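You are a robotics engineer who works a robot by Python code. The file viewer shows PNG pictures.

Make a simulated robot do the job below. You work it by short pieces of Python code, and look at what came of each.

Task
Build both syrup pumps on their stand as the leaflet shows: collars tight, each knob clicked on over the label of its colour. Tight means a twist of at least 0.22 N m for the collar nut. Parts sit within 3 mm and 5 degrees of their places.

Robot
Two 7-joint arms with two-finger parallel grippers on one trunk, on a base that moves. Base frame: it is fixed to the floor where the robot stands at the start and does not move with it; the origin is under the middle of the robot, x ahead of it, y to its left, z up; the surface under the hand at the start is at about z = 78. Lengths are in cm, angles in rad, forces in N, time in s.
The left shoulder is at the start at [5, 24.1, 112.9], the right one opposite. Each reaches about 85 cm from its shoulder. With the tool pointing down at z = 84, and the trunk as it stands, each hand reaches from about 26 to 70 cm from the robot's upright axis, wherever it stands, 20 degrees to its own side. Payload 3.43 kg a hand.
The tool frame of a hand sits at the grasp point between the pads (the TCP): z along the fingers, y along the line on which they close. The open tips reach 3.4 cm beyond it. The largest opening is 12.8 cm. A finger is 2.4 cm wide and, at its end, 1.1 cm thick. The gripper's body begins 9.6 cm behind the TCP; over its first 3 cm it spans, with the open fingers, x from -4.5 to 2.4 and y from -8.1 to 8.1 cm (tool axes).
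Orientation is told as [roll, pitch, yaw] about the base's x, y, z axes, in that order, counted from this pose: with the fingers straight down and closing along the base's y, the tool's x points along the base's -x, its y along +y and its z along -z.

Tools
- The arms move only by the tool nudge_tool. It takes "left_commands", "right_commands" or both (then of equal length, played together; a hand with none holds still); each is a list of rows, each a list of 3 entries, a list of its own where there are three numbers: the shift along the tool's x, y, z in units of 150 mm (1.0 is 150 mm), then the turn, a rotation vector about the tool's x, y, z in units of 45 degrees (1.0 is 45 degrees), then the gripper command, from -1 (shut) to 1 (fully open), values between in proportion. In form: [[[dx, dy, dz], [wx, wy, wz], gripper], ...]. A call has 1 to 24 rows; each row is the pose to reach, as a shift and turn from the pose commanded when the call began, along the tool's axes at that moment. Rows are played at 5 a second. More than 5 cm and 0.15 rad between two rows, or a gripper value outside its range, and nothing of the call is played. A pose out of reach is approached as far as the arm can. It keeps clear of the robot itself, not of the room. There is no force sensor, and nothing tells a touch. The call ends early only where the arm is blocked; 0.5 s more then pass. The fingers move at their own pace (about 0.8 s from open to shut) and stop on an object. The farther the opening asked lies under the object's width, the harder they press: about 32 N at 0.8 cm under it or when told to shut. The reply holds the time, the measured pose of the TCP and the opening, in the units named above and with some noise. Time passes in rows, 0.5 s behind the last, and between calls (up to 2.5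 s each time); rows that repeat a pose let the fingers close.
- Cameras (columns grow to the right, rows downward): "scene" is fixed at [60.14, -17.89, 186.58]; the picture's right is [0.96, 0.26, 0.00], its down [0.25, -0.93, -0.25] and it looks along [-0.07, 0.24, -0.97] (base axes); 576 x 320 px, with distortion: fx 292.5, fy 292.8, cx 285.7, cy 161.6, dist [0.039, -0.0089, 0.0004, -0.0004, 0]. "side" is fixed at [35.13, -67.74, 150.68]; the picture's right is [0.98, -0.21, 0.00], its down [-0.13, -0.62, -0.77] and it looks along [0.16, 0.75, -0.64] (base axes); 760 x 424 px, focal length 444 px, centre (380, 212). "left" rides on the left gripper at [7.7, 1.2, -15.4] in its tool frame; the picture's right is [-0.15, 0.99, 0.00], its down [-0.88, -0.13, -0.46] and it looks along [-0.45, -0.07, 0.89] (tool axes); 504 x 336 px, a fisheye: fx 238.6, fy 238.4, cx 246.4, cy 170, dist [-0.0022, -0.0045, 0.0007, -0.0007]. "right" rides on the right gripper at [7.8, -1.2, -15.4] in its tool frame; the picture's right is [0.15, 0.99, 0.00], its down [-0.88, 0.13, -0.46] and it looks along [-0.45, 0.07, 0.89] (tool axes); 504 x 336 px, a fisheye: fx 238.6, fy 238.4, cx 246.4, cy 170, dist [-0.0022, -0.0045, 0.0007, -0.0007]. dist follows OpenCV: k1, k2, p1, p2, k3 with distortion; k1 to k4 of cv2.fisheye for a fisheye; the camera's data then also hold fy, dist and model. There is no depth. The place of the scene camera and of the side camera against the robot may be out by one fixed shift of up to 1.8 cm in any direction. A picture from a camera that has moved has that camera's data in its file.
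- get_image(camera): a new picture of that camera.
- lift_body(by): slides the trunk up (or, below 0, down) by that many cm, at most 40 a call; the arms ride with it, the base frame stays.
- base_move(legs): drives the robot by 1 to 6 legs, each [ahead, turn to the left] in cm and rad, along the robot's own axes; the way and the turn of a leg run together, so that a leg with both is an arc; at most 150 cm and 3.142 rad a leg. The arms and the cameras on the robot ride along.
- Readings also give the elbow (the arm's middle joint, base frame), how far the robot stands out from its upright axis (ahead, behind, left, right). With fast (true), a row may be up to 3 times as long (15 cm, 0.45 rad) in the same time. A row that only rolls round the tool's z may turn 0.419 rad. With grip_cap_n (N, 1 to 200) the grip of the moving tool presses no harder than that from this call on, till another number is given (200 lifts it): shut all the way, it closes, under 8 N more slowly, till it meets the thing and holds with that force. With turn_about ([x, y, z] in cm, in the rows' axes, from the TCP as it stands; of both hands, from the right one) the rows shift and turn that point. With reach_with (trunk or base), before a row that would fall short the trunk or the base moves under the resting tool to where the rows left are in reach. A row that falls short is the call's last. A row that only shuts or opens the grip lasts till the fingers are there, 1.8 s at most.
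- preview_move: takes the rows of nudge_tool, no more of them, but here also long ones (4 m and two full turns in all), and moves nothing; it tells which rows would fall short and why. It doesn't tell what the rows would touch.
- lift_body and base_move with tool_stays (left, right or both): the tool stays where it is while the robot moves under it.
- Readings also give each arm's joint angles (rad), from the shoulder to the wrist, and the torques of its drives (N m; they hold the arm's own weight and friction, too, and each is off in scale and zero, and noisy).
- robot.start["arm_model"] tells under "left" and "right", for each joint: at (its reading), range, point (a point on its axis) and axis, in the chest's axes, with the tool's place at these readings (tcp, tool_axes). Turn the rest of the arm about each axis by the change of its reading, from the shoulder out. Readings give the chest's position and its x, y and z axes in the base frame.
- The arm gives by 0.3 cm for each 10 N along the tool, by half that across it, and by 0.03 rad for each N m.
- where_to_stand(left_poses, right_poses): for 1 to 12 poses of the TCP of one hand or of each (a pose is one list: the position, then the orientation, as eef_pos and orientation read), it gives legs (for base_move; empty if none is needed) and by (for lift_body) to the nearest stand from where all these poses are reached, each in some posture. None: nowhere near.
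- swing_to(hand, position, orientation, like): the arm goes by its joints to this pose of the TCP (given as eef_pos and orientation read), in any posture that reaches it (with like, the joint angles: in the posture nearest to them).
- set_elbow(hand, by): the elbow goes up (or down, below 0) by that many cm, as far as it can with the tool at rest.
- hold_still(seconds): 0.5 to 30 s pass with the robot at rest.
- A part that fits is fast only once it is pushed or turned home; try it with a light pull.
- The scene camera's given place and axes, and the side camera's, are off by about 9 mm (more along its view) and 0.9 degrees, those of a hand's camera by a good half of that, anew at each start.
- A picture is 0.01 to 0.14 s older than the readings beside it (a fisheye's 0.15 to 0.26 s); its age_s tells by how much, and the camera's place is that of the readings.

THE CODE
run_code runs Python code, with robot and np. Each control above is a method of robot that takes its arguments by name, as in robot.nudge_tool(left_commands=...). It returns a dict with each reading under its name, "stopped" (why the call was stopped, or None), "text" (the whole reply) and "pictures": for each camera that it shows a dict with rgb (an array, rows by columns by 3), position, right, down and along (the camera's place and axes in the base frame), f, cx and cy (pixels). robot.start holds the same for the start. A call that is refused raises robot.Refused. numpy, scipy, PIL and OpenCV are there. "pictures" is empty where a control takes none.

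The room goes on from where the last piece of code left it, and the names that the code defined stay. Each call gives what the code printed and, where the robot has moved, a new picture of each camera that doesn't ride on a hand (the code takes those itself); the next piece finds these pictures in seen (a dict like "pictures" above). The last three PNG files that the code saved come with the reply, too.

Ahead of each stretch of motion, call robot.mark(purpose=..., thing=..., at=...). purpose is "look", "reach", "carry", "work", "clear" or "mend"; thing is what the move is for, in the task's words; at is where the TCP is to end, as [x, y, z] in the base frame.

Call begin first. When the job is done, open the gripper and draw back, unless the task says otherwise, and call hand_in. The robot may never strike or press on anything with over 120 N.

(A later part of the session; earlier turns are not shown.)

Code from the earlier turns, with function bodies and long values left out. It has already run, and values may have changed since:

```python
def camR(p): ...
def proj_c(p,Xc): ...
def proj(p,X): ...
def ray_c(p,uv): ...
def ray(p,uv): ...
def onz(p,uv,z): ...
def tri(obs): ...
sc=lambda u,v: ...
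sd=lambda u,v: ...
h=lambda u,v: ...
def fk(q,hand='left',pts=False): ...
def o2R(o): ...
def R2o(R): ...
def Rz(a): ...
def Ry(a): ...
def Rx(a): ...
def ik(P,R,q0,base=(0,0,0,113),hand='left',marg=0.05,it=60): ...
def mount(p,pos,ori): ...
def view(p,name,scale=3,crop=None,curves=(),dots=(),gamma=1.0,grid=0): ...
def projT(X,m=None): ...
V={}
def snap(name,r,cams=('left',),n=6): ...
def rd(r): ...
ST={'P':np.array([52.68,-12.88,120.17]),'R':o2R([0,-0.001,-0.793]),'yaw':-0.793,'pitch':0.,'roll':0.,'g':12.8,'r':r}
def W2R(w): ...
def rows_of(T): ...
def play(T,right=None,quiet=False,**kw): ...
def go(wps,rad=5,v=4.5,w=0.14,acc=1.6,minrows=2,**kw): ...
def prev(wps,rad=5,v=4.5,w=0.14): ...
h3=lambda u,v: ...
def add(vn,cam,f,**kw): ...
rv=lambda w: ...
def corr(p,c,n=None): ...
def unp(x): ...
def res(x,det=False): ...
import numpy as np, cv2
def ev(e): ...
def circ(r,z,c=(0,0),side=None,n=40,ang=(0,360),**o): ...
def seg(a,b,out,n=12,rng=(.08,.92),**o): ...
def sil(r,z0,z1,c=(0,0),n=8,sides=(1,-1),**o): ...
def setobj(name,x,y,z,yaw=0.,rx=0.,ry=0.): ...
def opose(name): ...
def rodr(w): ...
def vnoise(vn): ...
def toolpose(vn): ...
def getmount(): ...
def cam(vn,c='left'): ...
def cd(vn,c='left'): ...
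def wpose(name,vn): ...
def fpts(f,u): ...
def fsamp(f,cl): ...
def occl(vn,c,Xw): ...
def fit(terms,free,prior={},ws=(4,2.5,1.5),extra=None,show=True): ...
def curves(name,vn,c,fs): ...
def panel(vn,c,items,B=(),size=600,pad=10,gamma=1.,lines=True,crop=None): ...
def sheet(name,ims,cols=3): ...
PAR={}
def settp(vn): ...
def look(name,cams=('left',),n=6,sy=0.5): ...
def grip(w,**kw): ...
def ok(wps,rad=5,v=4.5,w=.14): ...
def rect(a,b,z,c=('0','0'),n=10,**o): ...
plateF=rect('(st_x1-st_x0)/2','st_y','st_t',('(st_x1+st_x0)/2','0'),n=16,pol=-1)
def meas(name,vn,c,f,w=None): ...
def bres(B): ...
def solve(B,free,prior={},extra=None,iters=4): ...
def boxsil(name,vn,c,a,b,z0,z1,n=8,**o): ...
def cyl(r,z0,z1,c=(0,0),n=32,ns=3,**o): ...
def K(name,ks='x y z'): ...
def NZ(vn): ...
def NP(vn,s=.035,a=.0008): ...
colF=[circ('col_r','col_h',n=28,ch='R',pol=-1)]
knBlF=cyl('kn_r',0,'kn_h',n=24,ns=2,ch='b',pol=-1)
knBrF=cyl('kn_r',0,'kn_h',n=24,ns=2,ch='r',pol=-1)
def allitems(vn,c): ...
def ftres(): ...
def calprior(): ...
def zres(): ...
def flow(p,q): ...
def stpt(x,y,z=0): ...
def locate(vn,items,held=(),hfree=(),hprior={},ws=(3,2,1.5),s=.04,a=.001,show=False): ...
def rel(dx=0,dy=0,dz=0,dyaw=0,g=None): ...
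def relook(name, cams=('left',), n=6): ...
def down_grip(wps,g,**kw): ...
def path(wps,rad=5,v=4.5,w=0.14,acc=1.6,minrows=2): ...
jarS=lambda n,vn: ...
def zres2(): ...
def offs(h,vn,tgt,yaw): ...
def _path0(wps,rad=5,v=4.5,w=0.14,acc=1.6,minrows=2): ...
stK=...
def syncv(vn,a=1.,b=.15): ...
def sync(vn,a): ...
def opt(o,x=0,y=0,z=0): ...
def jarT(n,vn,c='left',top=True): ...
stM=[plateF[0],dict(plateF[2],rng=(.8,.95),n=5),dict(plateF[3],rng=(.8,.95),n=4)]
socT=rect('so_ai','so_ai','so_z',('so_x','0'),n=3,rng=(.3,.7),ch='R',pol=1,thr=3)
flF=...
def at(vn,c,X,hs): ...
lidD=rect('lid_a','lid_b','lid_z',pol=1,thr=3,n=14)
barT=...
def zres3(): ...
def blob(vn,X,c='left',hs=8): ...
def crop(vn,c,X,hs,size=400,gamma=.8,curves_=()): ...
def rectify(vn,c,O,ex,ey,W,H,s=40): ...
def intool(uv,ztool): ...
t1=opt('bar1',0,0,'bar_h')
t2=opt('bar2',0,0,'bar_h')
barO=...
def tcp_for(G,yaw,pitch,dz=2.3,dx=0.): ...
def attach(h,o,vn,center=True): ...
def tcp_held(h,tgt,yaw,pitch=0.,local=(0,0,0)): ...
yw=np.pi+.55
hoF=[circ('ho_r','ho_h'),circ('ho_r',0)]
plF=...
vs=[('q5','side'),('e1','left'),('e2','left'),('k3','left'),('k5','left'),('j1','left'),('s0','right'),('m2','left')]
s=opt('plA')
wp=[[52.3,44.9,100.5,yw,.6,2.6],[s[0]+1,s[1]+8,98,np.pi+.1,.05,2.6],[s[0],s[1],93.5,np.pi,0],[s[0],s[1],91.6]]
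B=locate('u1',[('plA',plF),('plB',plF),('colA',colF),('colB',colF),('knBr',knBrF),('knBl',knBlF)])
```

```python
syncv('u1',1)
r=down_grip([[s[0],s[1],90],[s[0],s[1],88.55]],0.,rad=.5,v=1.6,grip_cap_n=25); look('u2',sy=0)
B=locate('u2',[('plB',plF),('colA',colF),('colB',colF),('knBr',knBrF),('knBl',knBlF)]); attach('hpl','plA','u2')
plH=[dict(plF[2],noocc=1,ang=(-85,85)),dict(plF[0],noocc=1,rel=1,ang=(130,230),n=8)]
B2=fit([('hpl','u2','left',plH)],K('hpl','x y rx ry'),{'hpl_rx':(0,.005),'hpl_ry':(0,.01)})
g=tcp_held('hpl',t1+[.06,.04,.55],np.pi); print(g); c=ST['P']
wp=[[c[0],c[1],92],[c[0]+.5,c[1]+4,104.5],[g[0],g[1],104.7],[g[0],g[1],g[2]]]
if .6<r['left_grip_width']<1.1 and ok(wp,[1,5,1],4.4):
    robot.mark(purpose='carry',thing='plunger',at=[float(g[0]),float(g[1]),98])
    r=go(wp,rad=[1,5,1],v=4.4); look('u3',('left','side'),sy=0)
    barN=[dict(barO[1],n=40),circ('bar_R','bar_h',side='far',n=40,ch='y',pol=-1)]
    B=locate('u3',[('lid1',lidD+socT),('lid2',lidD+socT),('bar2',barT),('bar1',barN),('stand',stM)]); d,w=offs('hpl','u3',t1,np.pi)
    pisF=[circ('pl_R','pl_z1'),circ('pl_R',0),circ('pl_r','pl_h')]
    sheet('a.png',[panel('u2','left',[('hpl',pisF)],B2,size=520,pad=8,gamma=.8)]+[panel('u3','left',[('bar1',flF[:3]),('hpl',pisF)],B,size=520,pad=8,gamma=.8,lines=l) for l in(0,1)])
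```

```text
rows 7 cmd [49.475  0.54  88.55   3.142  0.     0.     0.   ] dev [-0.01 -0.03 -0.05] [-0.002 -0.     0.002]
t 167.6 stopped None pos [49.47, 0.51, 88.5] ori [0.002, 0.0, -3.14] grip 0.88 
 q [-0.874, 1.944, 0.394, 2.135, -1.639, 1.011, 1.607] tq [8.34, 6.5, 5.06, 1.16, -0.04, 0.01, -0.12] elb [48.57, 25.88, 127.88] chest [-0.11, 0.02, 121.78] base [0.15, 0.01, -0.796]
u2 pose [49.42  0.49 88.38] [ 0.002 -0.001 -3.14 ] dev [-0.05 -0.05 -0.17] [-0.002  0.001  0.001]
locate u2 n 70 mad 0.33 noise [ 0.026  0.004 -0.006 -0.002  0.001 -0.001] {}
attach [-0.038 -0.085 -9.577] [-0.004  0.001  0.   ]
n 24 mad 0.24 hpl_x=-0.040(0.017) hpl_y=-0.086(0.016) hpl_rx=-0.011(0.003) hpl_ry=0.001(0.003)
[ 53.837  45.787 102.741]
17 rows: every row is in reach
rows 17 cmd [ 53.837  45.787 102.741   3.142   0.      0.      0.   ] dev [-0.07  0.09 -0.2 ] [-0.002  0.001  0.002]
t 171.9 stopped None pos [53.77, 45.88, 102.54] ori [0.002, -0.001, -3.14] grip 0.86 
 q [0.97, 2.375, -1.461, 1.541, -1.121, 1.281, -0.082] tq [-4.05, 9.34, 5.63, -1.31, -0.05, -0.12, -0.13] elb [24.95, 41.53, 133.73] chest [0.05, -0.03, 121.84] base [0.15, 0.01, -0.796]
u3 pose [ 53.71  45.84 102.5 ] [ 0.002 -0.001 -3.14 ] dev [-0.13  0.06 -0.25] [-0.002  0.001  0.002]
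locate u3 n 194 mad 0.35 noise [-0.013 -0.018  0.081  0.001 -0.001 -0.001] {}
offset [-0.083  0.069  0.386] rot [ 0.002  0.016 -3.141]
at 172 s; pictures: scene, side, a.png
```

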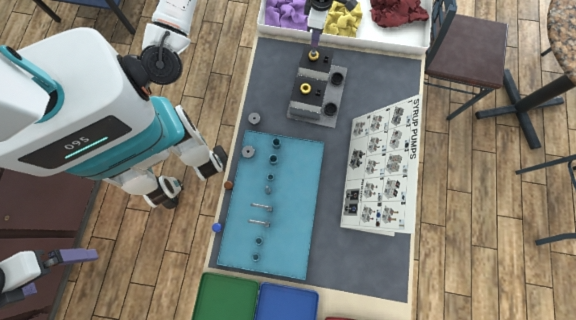

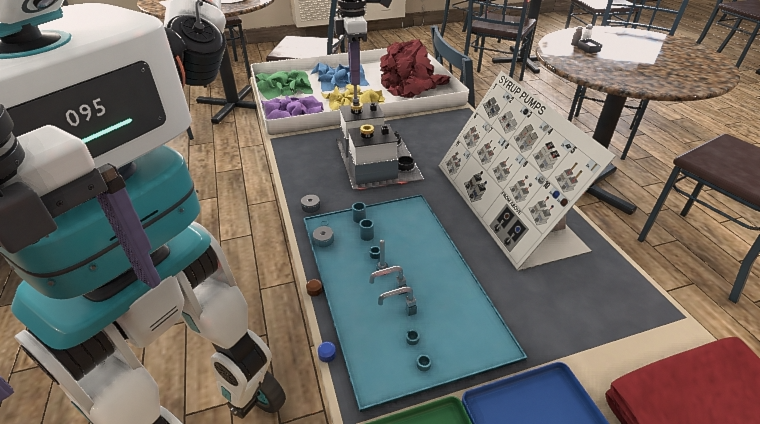

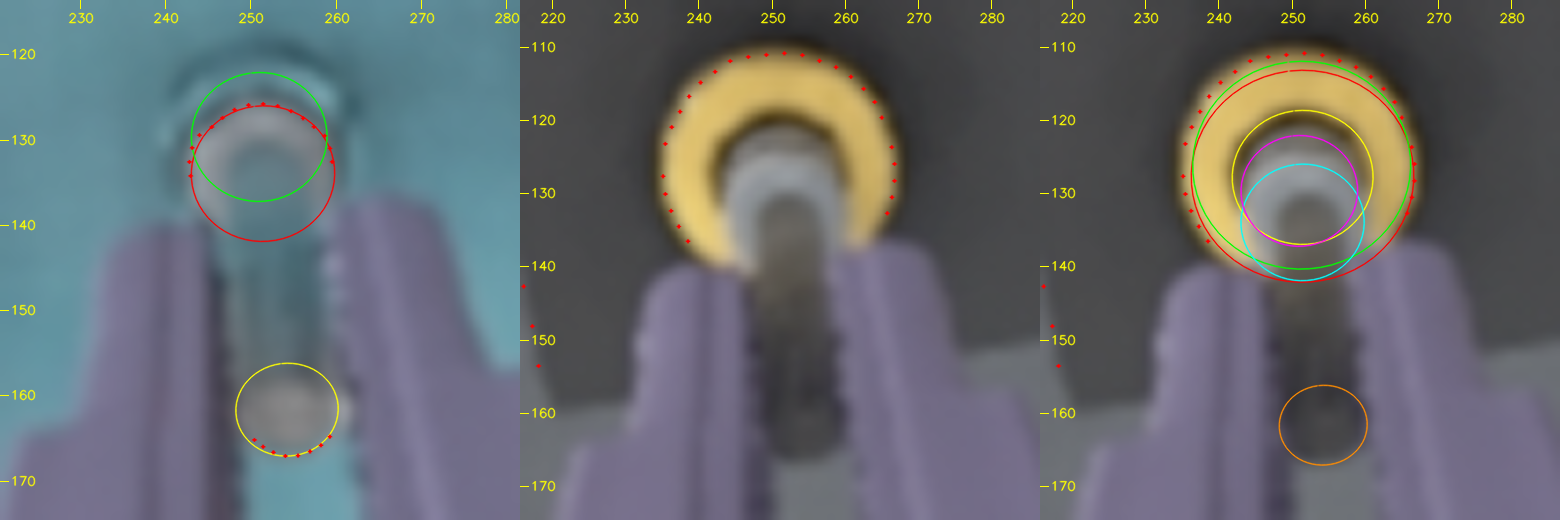

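```python
PAR.update(hpl_x=-.16,hpl_y=-.03,hpl_rx=-.004,hpl_ry=.015)
r=go([rel(-.02,-.02,-1.3)],v=.55); look('u4',('left',),sy=0)
B=locate('u4',[('lid1',lidD+socT),('lid2',lidD+socT),('bar2',barT),('bar1',barN),('stand',stM)]); d,w=offs('hpl','u4',t1,np.pi)
ims=[panel('u4','left',[('bar1',flF[:3]),('hpl',pisF)],B,size=520,pad=8,gamma=.8,lines=0)]
if d[2]<-.6:
    r=go([rel(-.05,0,-2.9-d[2]-.9)],v=1.4); look('u5',('left','side'),sy=0)
    B=locate('u5',[('lid1',lidD+socT),('lid2',lidD+socT),('bar2',barT),('bar1',barN),('stand',stM)]); d,w=offs('hpl','u5',t1,np.pi)
    ims+=[panel('u5','left',[('bar1',flF[:3]),('hpl',pisF)],B,size=520,pad=8,gamma=.8,lines=l) for l in(0,1)]
sheet('a.png',ims)
```

```text
rows 6 cmd [ 53.817  45.767 101.441   3.142   0.      0.      0.   ] dev [-0.1   0.12 -0.12] [-0.002 -0.     0.002]
t 173.2 stopped None pos [53.72, 45.89, 101.32] ori [0.002, 0.0, -3.14] grip 0.86 
 q [0.998, 2.363, -1.491, 1.546, -1.145, 1.265, -0.07] tq [-3.89, 8.68, 6.42, -0.88, -0.01, 0.02, -0.02] elb [24.68, 42.06, 133.35] chest [0.06, -0.03, 121.79] base [0.15, 0.01, -0.796]
u4 pose [ 53.68  45.8  101.28] [ 0.001 -0.002 -3.139] dev [-0.14  0.03 -0.16] [-0.001  0.002  0.003]
locate u4 n 192 mad 0.32 noise [ 0.056  0.005  0.101  0.    -0.002 -0.002] {}
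offset [ 0.075 -0.01  -0.813] rot [-0.024 -0.004  3.141]
rows 6 cmd [53.767 45.767 98.454  3.142  0.     0.     0.   ] dev [-0.02 -0.04 -0.07] [-0.002 -0.     0.002]
t 174.6 stopped None pos [53.75, 45.73, 98.38] ori [0.002, 0.0, -3.14] grip 0.86 
 q [1.018, 2.334, -1.566, 1.555, -1.162, 1.192, -0.061] tq [-3.45, 7.96, 5.73, -1.07, 0.01, 0.07, -0.1] elb [25.94, 42.13, 132.18] chest [0.05, -0.03, 121.79] base [0.15, 0.01, -0.796]
u5 pose [53.71 45.7  98.28] [ 0.002 -0.    -3.139] dev [-0.06 -0.07 -0.17] [-0.002  0.     0.002]
locate u5 n 180 mad 0.40 noise [ 0.01   0.028  0.092  0.    -0.001 -0.002] {}
offset [ 0.067 -0.092 -3.814] rot [-0.025 -0.004  3.141]
at 175 s; pictures: scene, side, a.png
```

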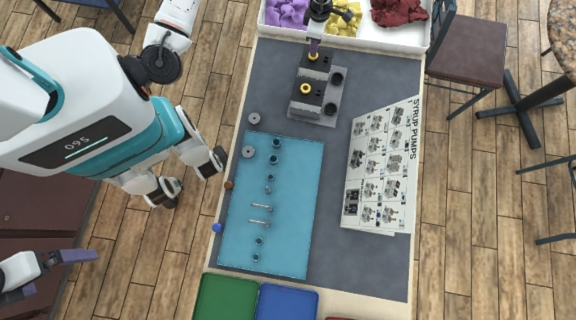

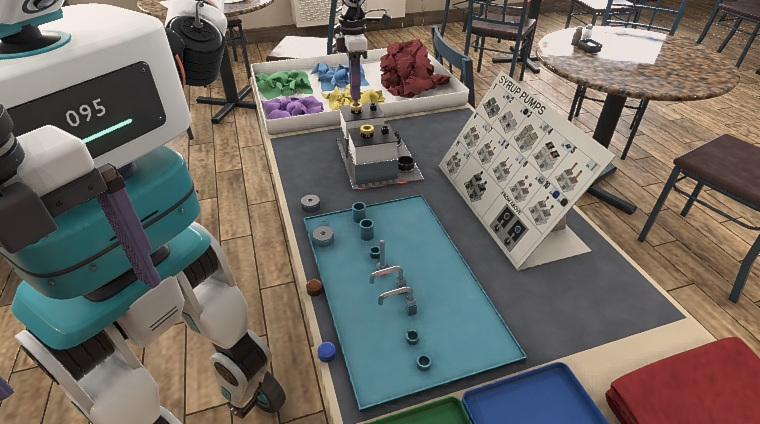

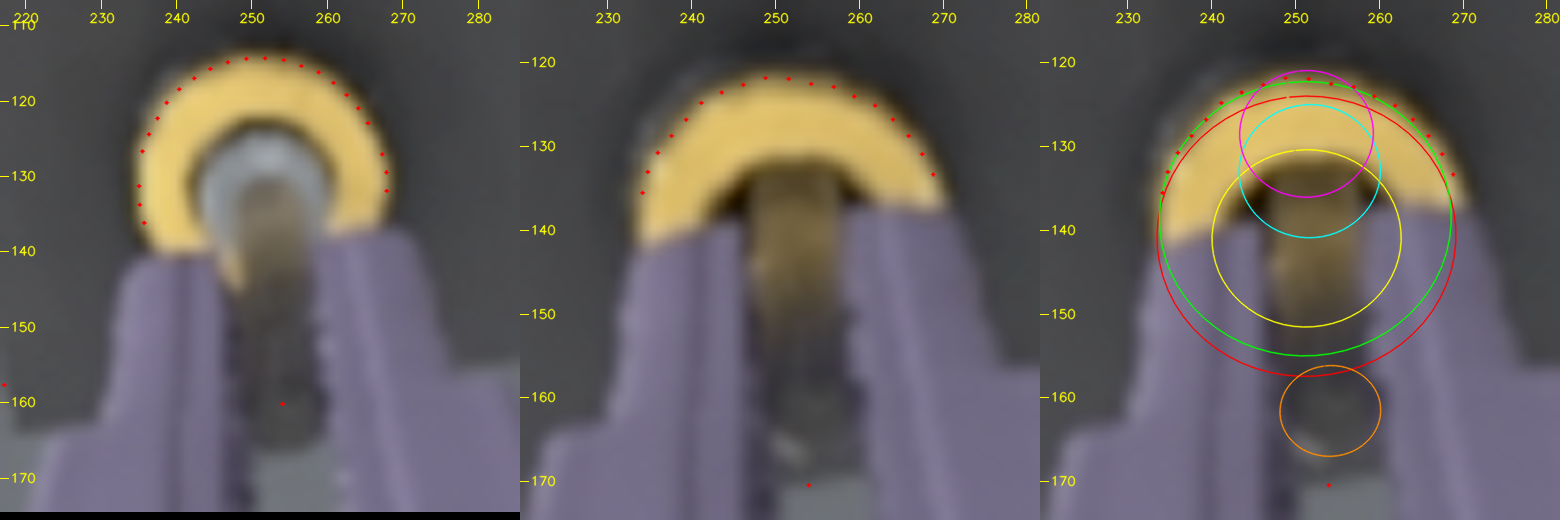

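```python
r=go([rel(0,.03,-.9)],v=.4); look('u6',('left',),sy=0)
B=locate('u6',[('lid1',lidD+socT),('lid2',lidD+socT),('bar2',barT),('bar1',barN),('stand',stM)]); d,w=offs('hpl','u6',t1,np.pi)
sheet('a.png',[panel('u6','left',[('bar1',flF[:3]),('hpl',pisF)],B,size=520,pad=8,gamma=.6,lines=l) for l in(0,1)])
```

```text
rows 6 cmd [53.767 45.797 97.554  3.142  0.     0.     0.   ] dev [0.1  0.06 0.72] [-0.001 -0.006  0.005]
t 175.9 stopped None pos [53.87, 45.86, 98.27] ori [0.001, 0.006, -3.137] grip 0.87 
 q [1.021, 2.328, -1.574, 1.55, -1.161, 1.182, -0.065] tq [-3.56, 4.9, 1.08, 0.67, -0.23, -0.1, 0.0] elb [25.81, 42.26, 132.24] chest [-0.0, -0.08, 122.01] base [0.15, 0.01, -0.796]
u6 pose [53.86 45.77 98.21] [ 0.001  0.006 -3.139] dev [ 0.09 -0.03  0.66] [-0.001 -0.006  0.003]
locate u6 n 182 mad 0.43 noise [-0.085  0.023  0.046  0.     0.001 -0.002] {}
offset [ 0.168 -0.016 -3.933] rot [-0.032 -0.005  3.141]
at 176 s; pictures: scene, side, a.png
```

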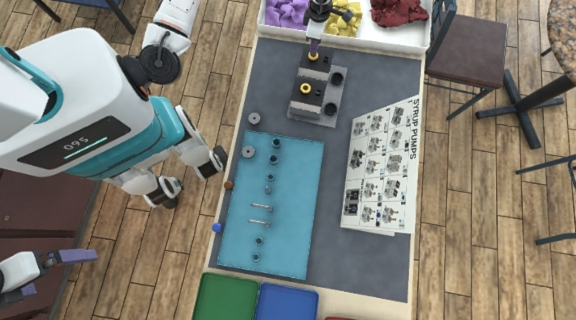

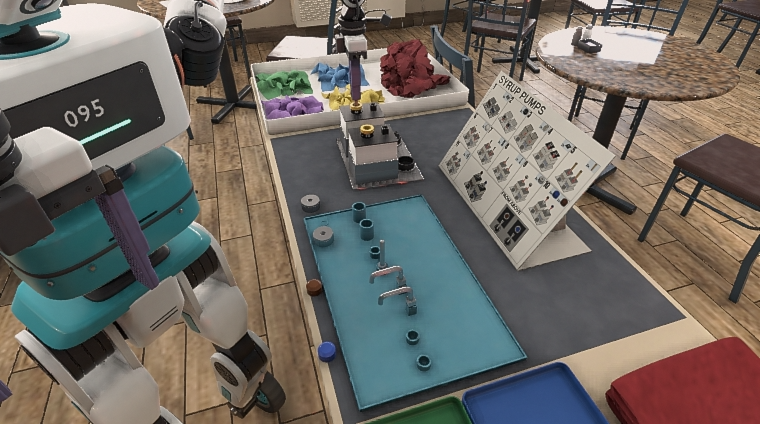

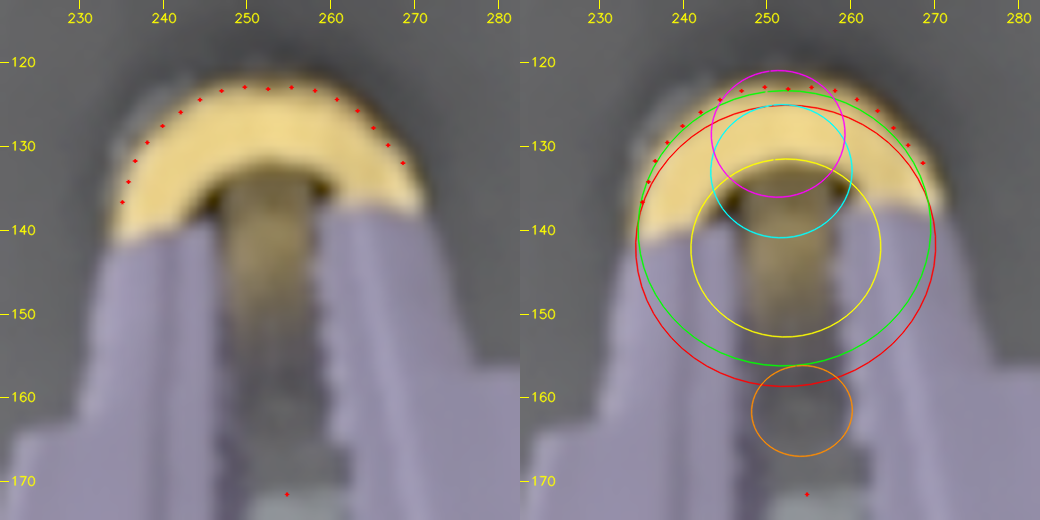

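```python
robot.mark(purpose='clear',thing='plunger',at=[53.8,45.8,102])
r=down_grip([rel(0,0,.8)],2.6,v=1.5); look('u7',('left',),sy=.5)
s=opt('plB')
wp=[[53.8,45.7,103],[s[0]+.5,s[1]+8,100],[s[0],s[1],93.5],[s[0],s[1],91.4]]
if ok(wp,[1.5,5,1],4.6):
    robot.mark(purpose='reach',thing='plunger',at=[s[0],s[1],88.5])
    r=go(wp,rad=[1.5,5,1],v=4.6); look('v1',('left','side','scene'),sy=0)
    B=locate('v1',[('plB',plF),('colA',colF),('colB',colF),('knBr',knBrF),('knBl',knBlF)]); print(toolpose('v1')[0]-ST['P'])
    sheet('a.png',[panel('v1','left',[('plB',plF)],B,size=520,pad=20,gamma=.8),panel('u7','left',[('bar1',flF[:3])],size=520,pad=15,gamma=.8,lines=0),crop('v1','side',t1+[0,0,2],20,520)])
```

```text
rows 4 cmd [53.767 45.797 98.354  3.142  0.     2.6    0.   ] dev [-0.1   0.09 -0.17] [-0.001 -0.     0.002]
t 177.0 stopped None pos [53.67, 45.89, 98.18] ori [0.001, 0.0, -3.14] grip 2.54 
 q [1.018, 2.334, -1.573, 1.555, -1.159, 1.183, -0.065] tq [-3.98, 8.01, 5.77, -0.81, -0.04, -0.05, -0.06] elb [25.93, 41.94, 132.28] chest [-0.02, -0.04, 121.88] base [0.15, 0.01, -0.796]
u7 pose [53.65 45.79 98.17] [ 0.003  0.002 -3.14 ] dev [-0.12 -0.01 -0.18] [-0.003 -0.002  0.002]
16 rows: every row is in reach
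rows 16 cmd [49.933 -4.431 91.4    3.142  0.     2.6    0.   ] dev [-0.07 -0.12 -0.06] [-0.001 -0.     0.002]
t 180.5 stopped None pos [49.86, -4.55, 91.34] ori [0.001, 0.0, -3.14] grip 2.54 
 q [0.602, 1.086, -0.646, 2.059, -1.918, 1.763, 1.536] tq [8.76, 7.71, 5.93, 3.14, -0.06, -0.07, -0.03] elb [47.06, 25.02, 109.78] chest [0.0, -0.01, 121.64] base [0.15, 0.01, -0.796]
v1 pose [49.91 -4.62 91.29] [ 0.002  0.001 -3.14 ] dev [-0.03 -0.19 -0.11] [-0.002 -0.001  0.001]
locate v1 n 104 mad 0.30 noise [ 0.072  0.101  0.077 -0.     0.    -0.   ] {}
[ 0.045 -0.093 -0.03 ]
at 181 s; pictures: scene, side, a.png
```

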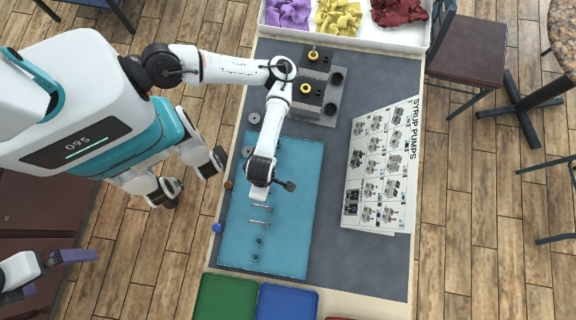

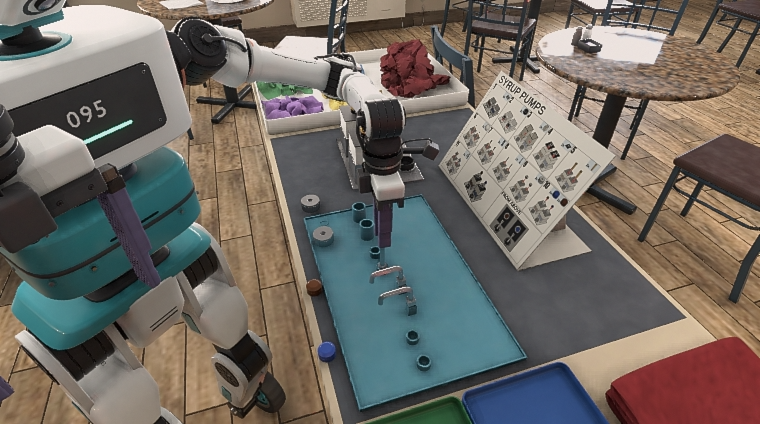

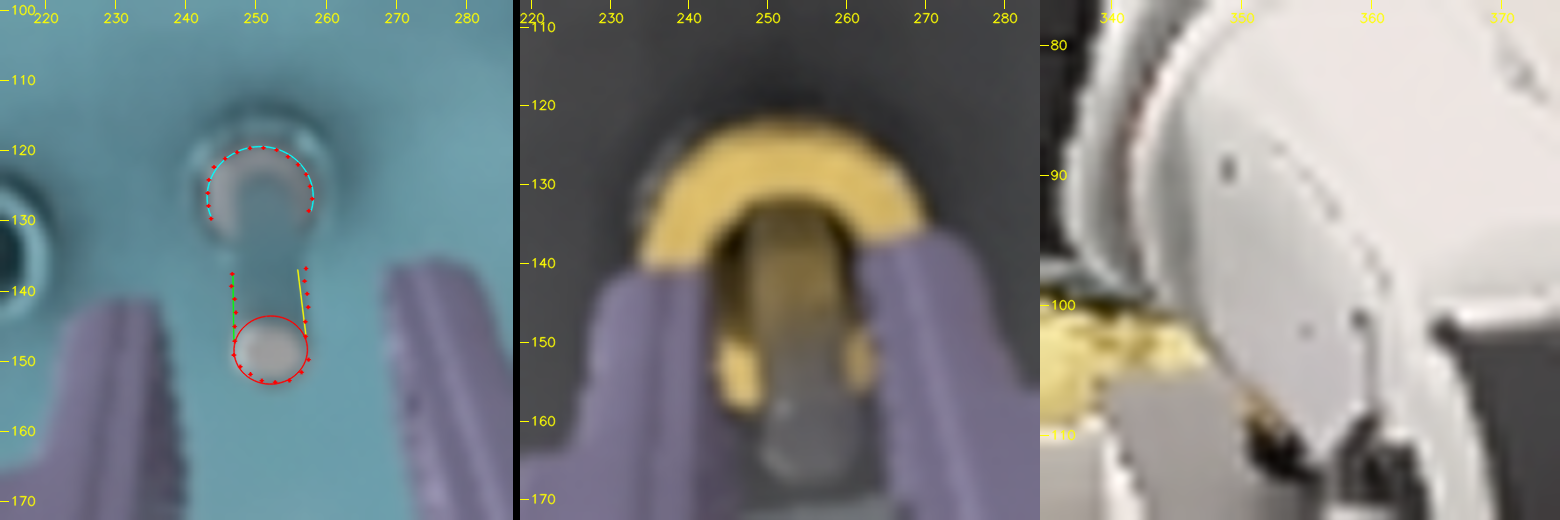

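```python
syncv('v1',1)
r=down_grip([[s[0],s[1],90],[s[0],s[1],88.5]],0.,rad=.5,v=1.6); look('v2',sy=0)
B=locate('v2',[('colA',colF),('colB',colF),('knBr',knBrF),('knBl',knBlF)]); attach('hpl2','plB','v2')
g=tcp_held('hpl2',t2+[.03,.02,.6],np.pi); print(g); c=ST['P']
wp=[[c[0],c[1],92],[c[0]+.5,c[1]+4,104.3],[g[0],g[1],104.5],[g[0],g[1],g[2]]]
if .6<r['left_grip_width']<1.1 and ok(wp,[1,5,1],4.4):
    robot.mark(purpose='carry',thing='plunger',at=[float(g[0]),float(g[1]),98.2])
    r=go(wp,rad=[1,5,1],v=4.4); look('v3',('left','side'),sy=0)
    B=locate('v3',[('lid1',lidD+socT),('lid2',lidD+socT),('bar1',barT[:1]),('bar2',barN),('stand',stK)]); d,w=offs('hpl2','v3',t2,np.pi)
    sheet('a.png',[panel('v2','left',[('hpl2',pisF)],size=520,pad=8,gamma=.8)]+[panel('v3','left',[('bar2',flF[:3]),('hpl2',pisF)],B,size=520,pad=8,gamma=.8,lines=l) for l in(0,1)])
```

```text
rows 6 cmd [49.933 -4.431 88.5    3.142  0.     0.     0.   ] dev [-0.05  0.13  0.08] [-0.001 -0.     0.002]
t 182.9 stopped None pos [49.88, -4.3, 88.58] ori [0.001, 0.0, -3.14] grip 0.86 
 q [0.548, 1.082, -0.672, 2.037, -1.97, 1.693, 1.52] tq [8.88, 8.09, 5.96, 3.5, 0.03, 0.04, -0.04] elb [46.76, 25.27, 109.11] chest [-0.01, 0.0, 121.64] base [0.15, 0.01, -0.796]
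v2 pose [49.87 -4.36 88.51] [ 0.002  0.    -3.14 ] dev [-0.07  0.07  0.01] [-0.002 -0.     0.002]
locate v2 n 40 mad 0.38 noise [ 0.024 -0.103 -0.043 -0.002 -0.    -0.   ] {}
attach [-0.039 -0.077 -9.662] [-0.004 -0.     0.   ]
[ 54.086  32.23  102.868]
15 rows: every row is in reach
rows 15 cmd [ 54.086  32.23  102.868   3.142   0.      0.      0.   ] dev [-0.09  0.08 -0.05] [-0.003 -0.     0.002]
t 186.4 stopped None pos [54.0, 32.31, 102.82] ori [0.003, 0.0, -3.14] grip 0.85 
 q [0.991, 2.327, -1.271, 1.908, -1.243, 1.316, 0.393] tq [-2.01, 7.73, 5.8, -0.51, -0.13, -0.15, -0.03] elb [26.04, 41.79, 133.66] chest [0.01, -0.06, 121.95] base [0.15, 0.01, -0.796]
v3 pose [ 54.02  32.28 102.84] [ 0.002  0.    -3.14 ] dev [-0.06  0.05 -0.03] [-0.002 -0.     0.002]
locate v3 n 176 mad 0.29 noise [-0.026 -0.079 -0.003 -0.001 -0.    -0.002] {}
offset [-0.056 -0.037  0.569] rot [0.    0.005 3.14 ]
at 186 s; pictures: scene, side, a.png
```

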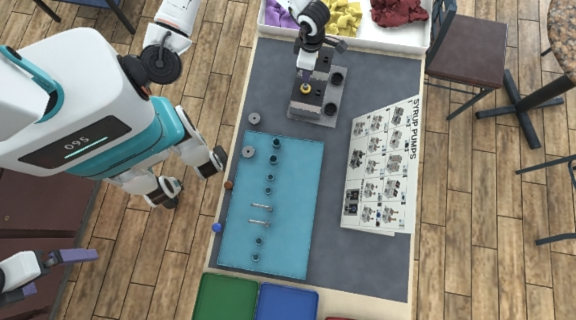

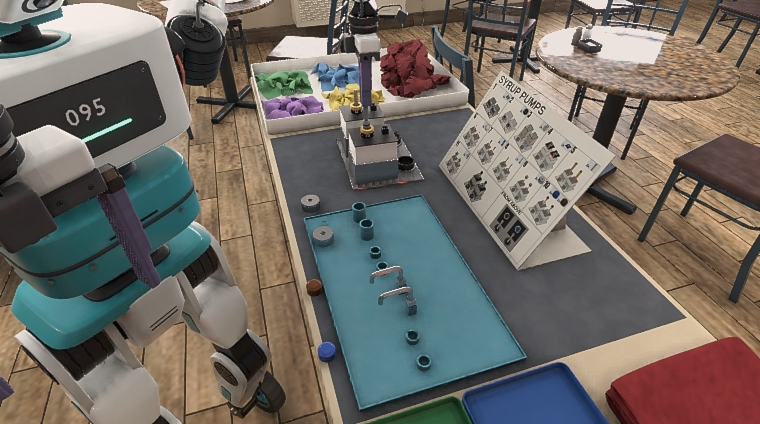

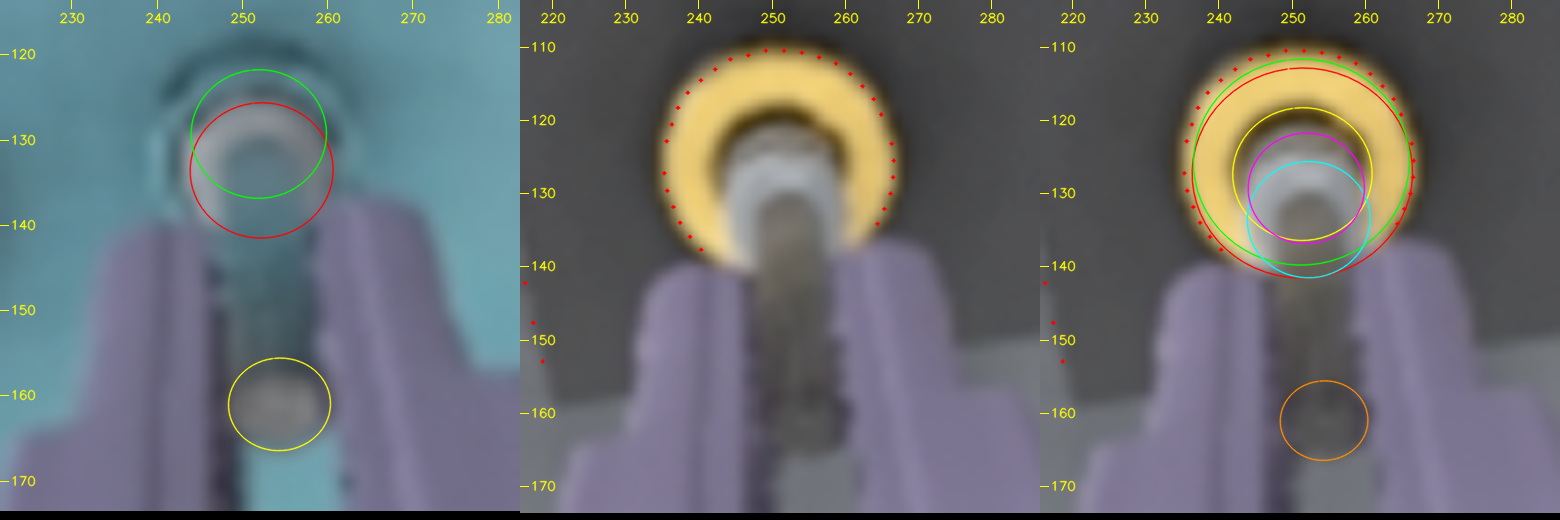

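```python
PAR.update(hpl2_x=-.13,hpl2_y=-.04,hpl2_ry=.011)
r=go([rel(-.02,-.01,-1.4)],v=.6); look('v4',('left',),sy=0)
LB=[('lid1',lidD+socT),('lid2',lidD+socT),('bar1',barT[:1]),('bar2',barN),('stand',stK)]
B=locate('v4',LB); d,w=offs('hpl2','v4',t2,np.pi)
if d[2]<-.55:
    r=go([rel(-.03,0,-4.05-d[2])],v=1.3); look('v5',('left',),sy=0)
    B=locate('v5',LB); d,w=offs('hpl2','v5',t2,np.pi)
    robot.mark(purpose='clear',thing='plunger',at=[54.1,32.2,102])
    r=grip(2.6); look('v6',('left','side','scene'),sy=0)
    setobj('pl1',t1[0],t1[1],88.7); setobj('pl2',t2[0],t2[1],88.7)
    rodF=[circ('pl_r','pl_h'),sil('pl_r',4,'pl_h')]
    sheet('a.png',[panel(v,'left',[('pl1',rodF),('bar1',flF[:3])],size=400,pad=6,gamma=.7,lines=l) for l in(0,1) for v in('v3','v6')]+[panel('v6','left',[('pl2',rodF),('bar2',flF[:3])],size=400,pad=6,gamma=.7,lines=l) for l in(0,1)]+[panel('v1','scene',[('pl1',rodF),('bar1',flF[:3])],size=400,pad=6,gamma=.7),panel('g1','left',[('colA',colF+[circ(.58,'col_h')])],size=400,pad=2,gamma=1)],4)
```

```text
rows 6 cmd [ 54.066  32.22  101.468   3.142   0.      0.      0.   ] dev [ 0.02  0.04 -0.02] [-0.001 -0.     0.002]
t 187.8 stopped None pos [54.09, 32.26, 101.45] ori [0.001, 0.0, -3.14] grip 0.85 
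 q [1.007, 2.311, -1.309, 1.908, -1.267, 1.292, 0.401] tq [-1.99, 7.77, 5.94, -0.74, -0.01, 0.03, -0.09] elb [26.64, 41.75, 132.83] chest [0.01, -0.06, 121.92] base [0.15, 0.01, -0.796]
v4 pose [ 54.11  32.21 101.39] [ 0.003  0.001 -3.139] dev [ 0.05 -0.01 -0.07] [-0.003 -0.001  0.002]
locate v4 n 170 mad 0.27 noise [-0.089 -0.014  0.117  0.001 -0.    -0.001] {}
offset [ 0.069  0.027 -0.757] rot [-0.019  0.003  3.141]
rows 6 cmd [54.036 32.22  98.175  3.142  0.     0.     0.   ] dev [0.02 0.02 0.32] [-0.001 -0.002  0.002]
t 189.2 stopped None pos [54.06, 32.24, 98.5] ori [0.001, 0.002, -3.14] grip 0.85 
 q [1.005, 2.283, -1.398, 1.916, -1.307, 1.199, 0.414] tq [-2.7, 6.03, 4.81, -0.2, -0.06, -0.03, -0.01] elb [27.47, 41.87, 132.57] chest [-0.2, 0.02, 121.86] base [0.15, 0.01, -0.796]
v5 pose [54.03 32.22 98.42] [ 0.002  0.004 -3.139] dev [-0.01  0.    0.24] [-0.002 -0.004  0.003]
locate v5 n 164 mad 0.29 noise [-0.018  0.056 -0.062 -0.     0.001 -0.001] {}
offset [ 0.075  0.106 -3.911] rot [ 0.022 -0.003 -3.141]
t 190.3 stopped None pos [53.98, 32.24, 98.16] ori [0.001, 0.002, -3.14] grip 2.52 
 q [1.004, 2.281, -1.405, 1.918, -1.309, 1.192, 0.415] tq [-1.23, 8.44, 6.06, -0.21, 0.04, 0.07, -0.13] elb [27.38, 41.68, 132.39] chest [0.04, -0.01, 121.92] base [0.15, 0.01, -0.796]
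v6 pose [54.03 32.23 98.13] [ 0.002  0.003 -3.139] dev [-0.01  0.01 -0.05] [-0.002 -0.003  0.002]
at 190 s; pictures: scene, side, a.png
```

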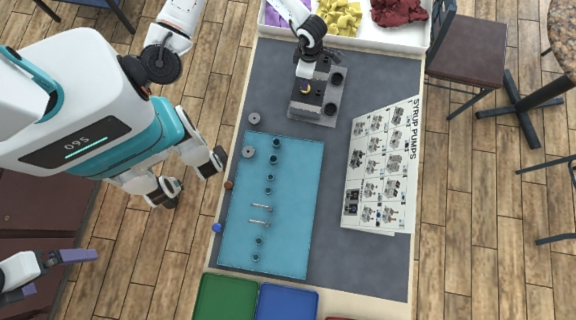

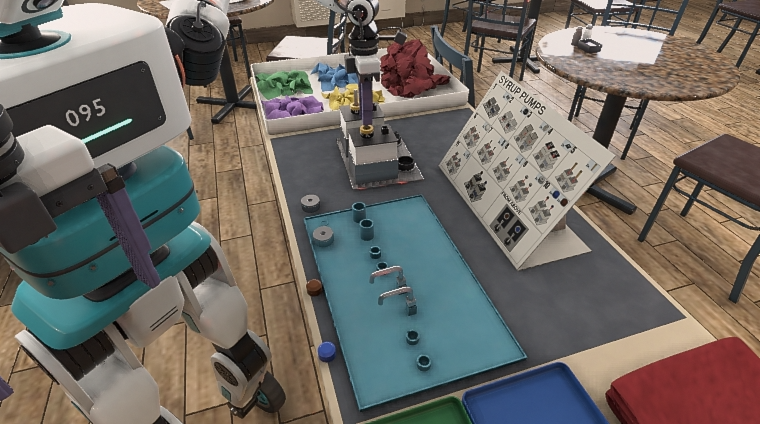

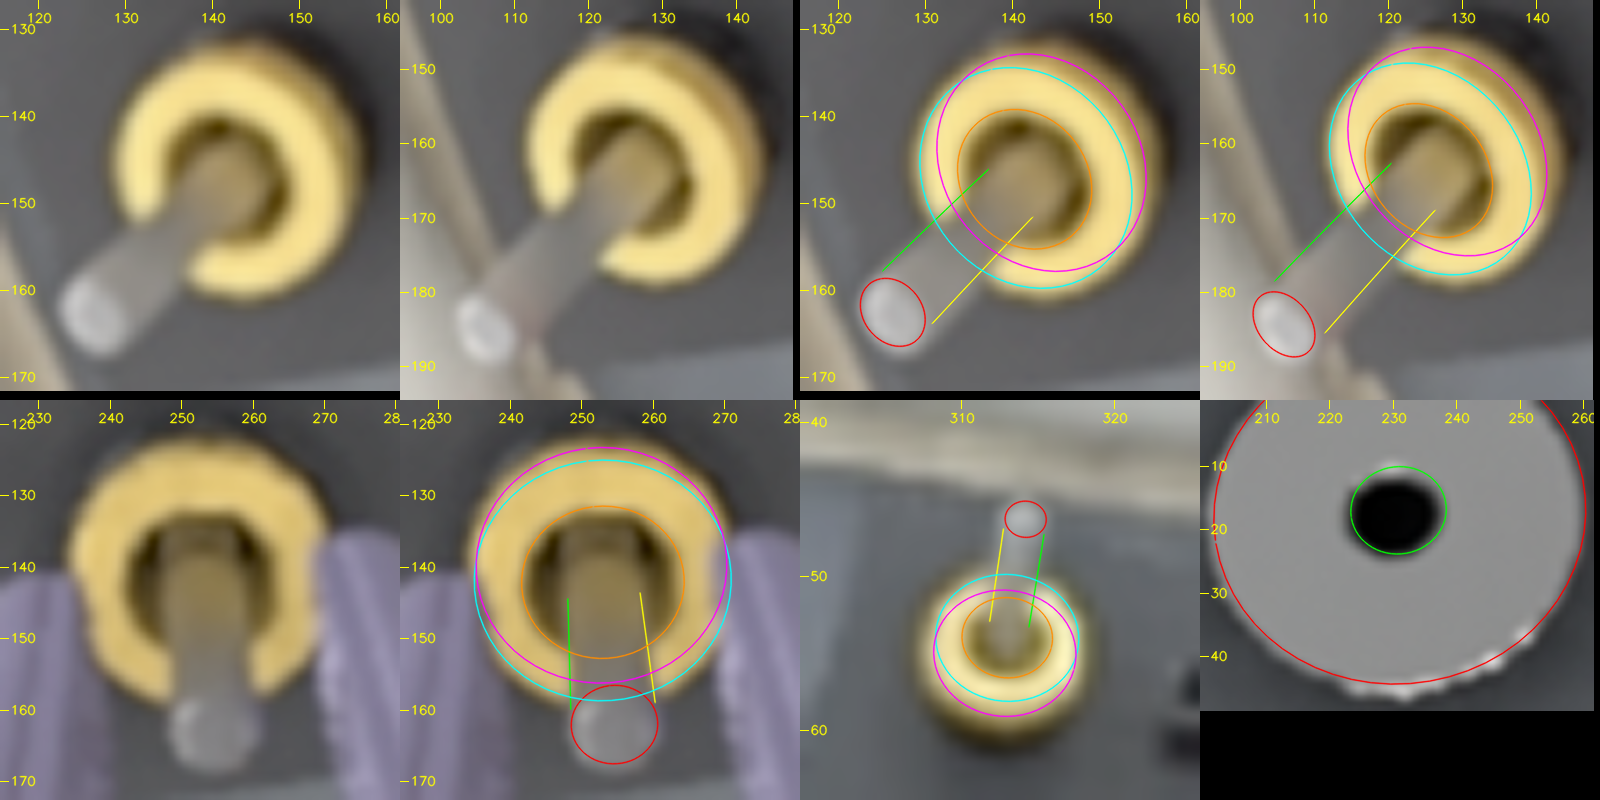

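```python
sync('v6',.5); s=opt('colA')
wp=[[54,32.1,102.5,np.pi+.1,0,2.6],[45,25,99,3.7,0,6.2],[s[0]+.5,s[1],88,4.4],[s[0],s[1],84.6,4.6]]
if ok(wp,[1.5,4,1.5],4.2):
    robot.mark(purpose='reach',thing='collar nut',at=[s[0],s[1],82.3])
    r=go(wp,rad=[1.5,4,1.5],v=4.2); look('w1',('left','side'),sy=0)
    PAR['col_ri']=.57; colH=colF+[circ('col_ri','col_h',n=16,pol=1)]
    B=locate('w1',[('colA',colH),('stand',[plateF[1],plateF[3]])]); print(toolpose('w1')[0]-ST['P'])
    view(V['w1']['left'],'a.png',3,grid=20,gamma=.8,dots=[np.concatenate([b['uv'] for b in B])])
```

```text
14 rows: left hand would fall short: row 9, 10, 11 (row 9: joint 4 at its end (1 is at the shoulder); short by 1.0 cm and 0.052 rad; another posture of the arm reaches the last pose; with reach_with the robot looks for a place from which the rows are in reach)
at 190 s; pictures: scene, side
```

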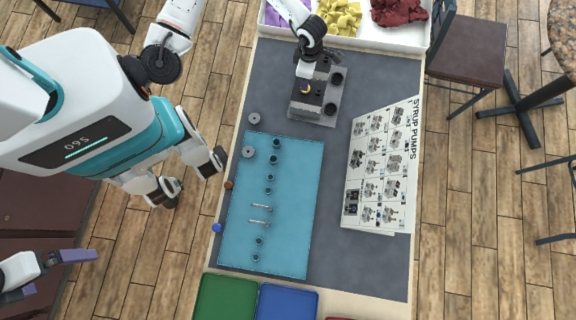

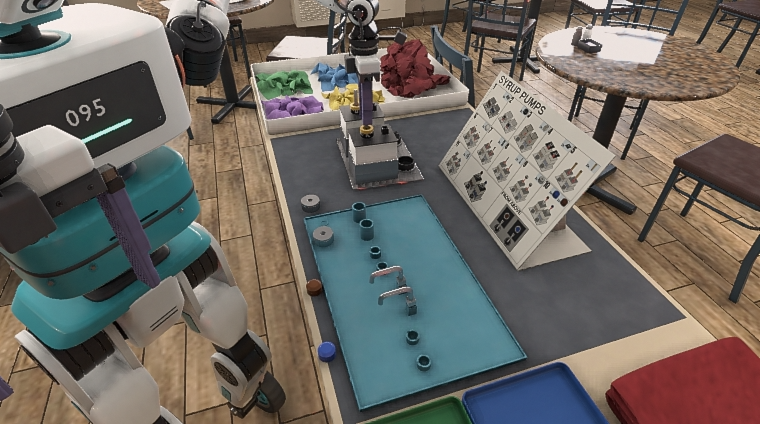

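```python
for o,yw in(('colA',4.6),('colB',4.0)):
    s=opt(o)
    for dx,dz in((1.2,8),(2,7.5)):
        wp=[[54,32.1,102.5,np.pi+.1,0,2.6],[46,22,100,3.5,0,6.2],[s[0]+5,s[1],91,yw-.4],[s[0]+dx,s[1],s[2]+dz,yw-.1],[s[0],s[1],s[2]+6.2,yw],[s[0],s[1],s[2]+4.2]]
        print(o,end=' '); ok(wp,[1.5,4,2,1,.5],4.2)
```

```text
colA 16 rows: every row is in reach
colA 16 rows: every row is in reach
colB 15 rows: every row is in reach
colB 15 rows: every row is in reach
at 190 s; pictures: scene, side
```

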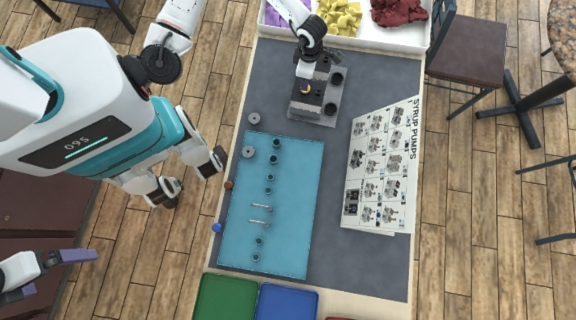

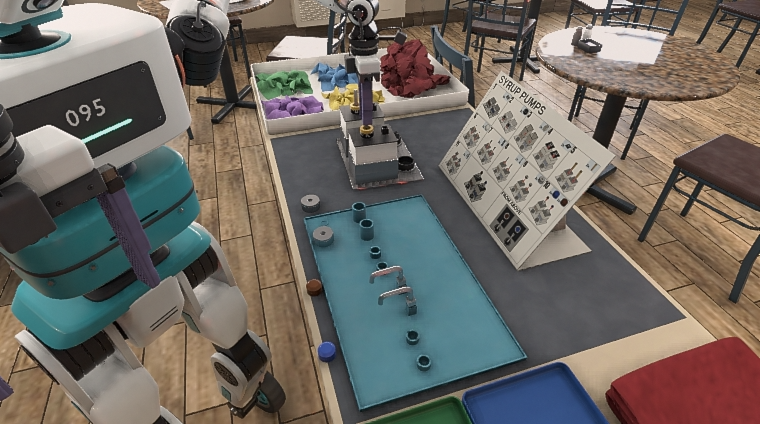

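```python
s=opt('colA'); yw=4.6
wp=[[54,32.1,102.5,np.pi+.1,0,2.6],[46,22,100,3.5,0,6.2],[s[0]+5,s[1],91,yw-.4],[s[0]+1.2,s[1],s[2]+8,yw-.1],[s[0],s[1],s[2]+6.2,yw]]
robot.mark(purpose='reach',thing='collar nut',at=[s[0],s[1],82.3])
r=go(wp,rad=[1.5,4,2,1],v=4.2); look('w1',('left','side'),sy=0)
PAR['col_ri']=.57; colH=colF+[circ('col_ri','col_h',n=16,pol=1)]
B=locate('w1',[('colA',colH),('stand',[plateF[1],plateF[3]])]); print(toolpose('w1')[0]-ST['P'])
view(V['w1']['left'],'a.png',3,grid=20,gamma=.8,dots=[np.concatenate([b['uv'] for b in B])])
```

```text
rows 15 cmd [37.239 21.483 84.293  4.6    0.     6.2    0.   ] dev [-0.08  0.11 -0.05] [-0.005  0.003  0.001]
t 193.5 stopped None pos [37.16, 21.59, 84.24] ori [-0.002, -0.005, -1.682] grip 6.18 
 q [0.901, 2.117, -1.927, 2.496, -2.22, 0.761, 2.848] tq [-0.76, 6.34, 2.99, 2.79, 0.02, 0.12, -0.06] elb [31.73, 41.03, 129.95] chest [0.03, -0.01, 121.92] base [0.15, 0.01, -0.796]
w1 pose [37.06 21.51 84.23] [-0.002 -0.005 -1.681] dev [-0.18  0.02 -0.06] [-0.005  0.003  0.002]
locate w1 n 52 mad 0.66 noise [ 0.092  0.053 -0.108  0.    -0.001 -0.003] {}
[-0.09   0.077 -0.17 ]
at 194 s; pictures: scene, side, a.png
```

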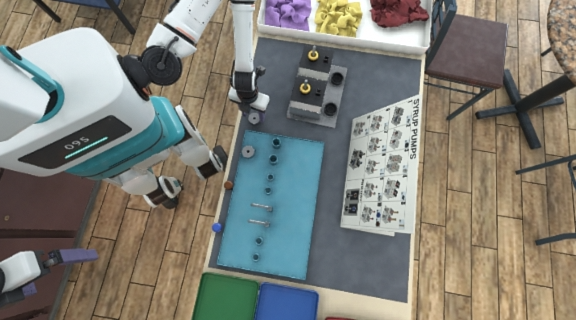

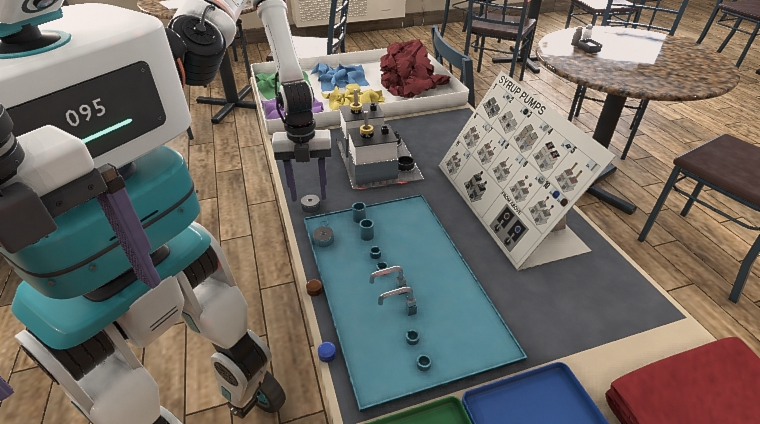

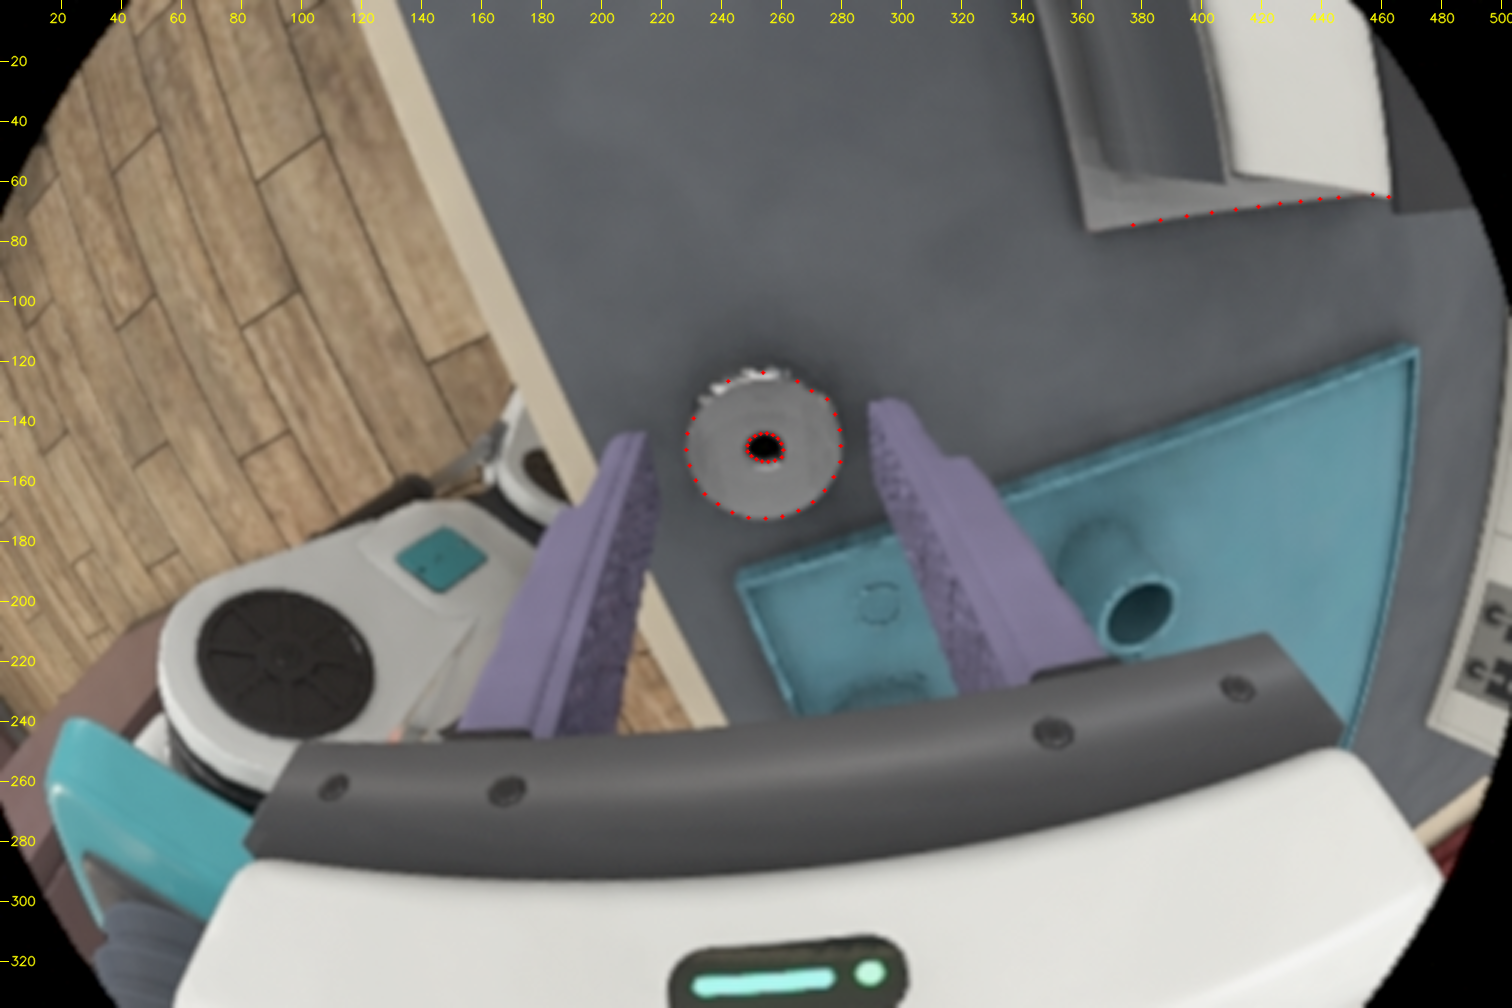

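```python
syncv('w1',.8)
r=down_grip([[s[0],s[1],82.3]],3.4,v=1.4,grip_cap_n=15); look('w2',sy=0)
attach('hcol','colA','w2'); PAR['hcol_ry']=0
colHH=[dict(f,noocc=1) for f in [circ('col_r','col_h',n=14,rel=1,ang=(130,230),pol=-1),circ('col_ri','col_h',n=16,pol=1)]]
B2=fit([('hcol','w2','left',colHH)],K('hcol','x y'))
# the rods' tops, from the views beside them
rodT=[circ('pl_r','pl_h',n=16,pol=-1,thr=3)]
for v in('v3','v4','v5','v6'): locate(v,LB)
B=fit([('pl1',v,'left',rodT) for v in('v3','v4','v5')],K('pl1','x y'),ws=(2,1.5))
r1=opt('pl1',0,0,'pl_h'); print(r1,t1)
yw=5.95; g=tcp_held('hcol',r1+[0,0,.5],yw); c=ST['P']; print(g)
wp=[[c[0]+.3,c[1],84.6,4.6],[43.5,25,93,4.7],[46,38,103,5.4],[g[0],g[1],103.2,5.85],[g[0],g[1],g[2],yw]]
ok(wp,[1,4,4,1],4.2)
sheet('a.png',[panel('w2','left',[('hcol',colH)],B2,size=520,pad=8,gamma=.8)]+[panel(v,'left',[('pl1',rodF)],B,size=520,pad=6,gamma=.7) for v in('v3','v5')])
```

```text
rows 6 cmd [37.239 21.483 82.3    4.6    0.     3.4    0.   ] dev [0.08 0.03 0.22] [-0.001 -0.005  0.   ]
t 196.2 stopped None pos [37.32, 21.51, 82.52] ori [0.005, 0.0, -1.683] grip 4.6 
 q [0.925, 2.054, -1.988, 2.457, -2.299, 0.752, 2.915] tq [-0.96, 6.96, 2.39, 3.32, -0.1, 0.11, -0.05] elb [33.56, 40.87, 128.75] chest [0.03, -0.01, 121.92] base [0.15, 0.01, -0.796]
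w2 pose [37.36 21.47 82.45] [ 0.006 -0.001 -1.682] dev [ 0.12 -0.01  0.15] [-0.001 -0.006  0.001]
attach [ 0.003 -0.145 -4.358] [-0.006  0.001  0.   ]
n 22 mad 0.17 hcol_x=0.126(0.009) hcol_y=0.044(0.013)
locate v3 n 176 mad 0.29 noise [-0.026 -0.079 -0.003 -0.001 -0.    -0.002] {}
locate v4 n 170 mad 0.27 noise [-0.089 -0.014  0.117  0.001 -0.    -0.001] {}
locate v5 n 164 mad 0.29 noise [-0.018  0.056 -0.062 -0.     0.001 -0.001] {}
locate v6 n 176 mad 0.30 noise [-0.011  0.047 -0.096  0.     0.    -0.   ] {}
n 48 mad 0.50 pl1_x=53.756(0.009) pl1_y=45.837(0.011)
[53.756 45.837 97.012] [53.817 45.834 92.613]
[ 53.622  45.836 101.871]
15 rows: every row is in reach
at 196 s; pictures: scene, side, a.png
```

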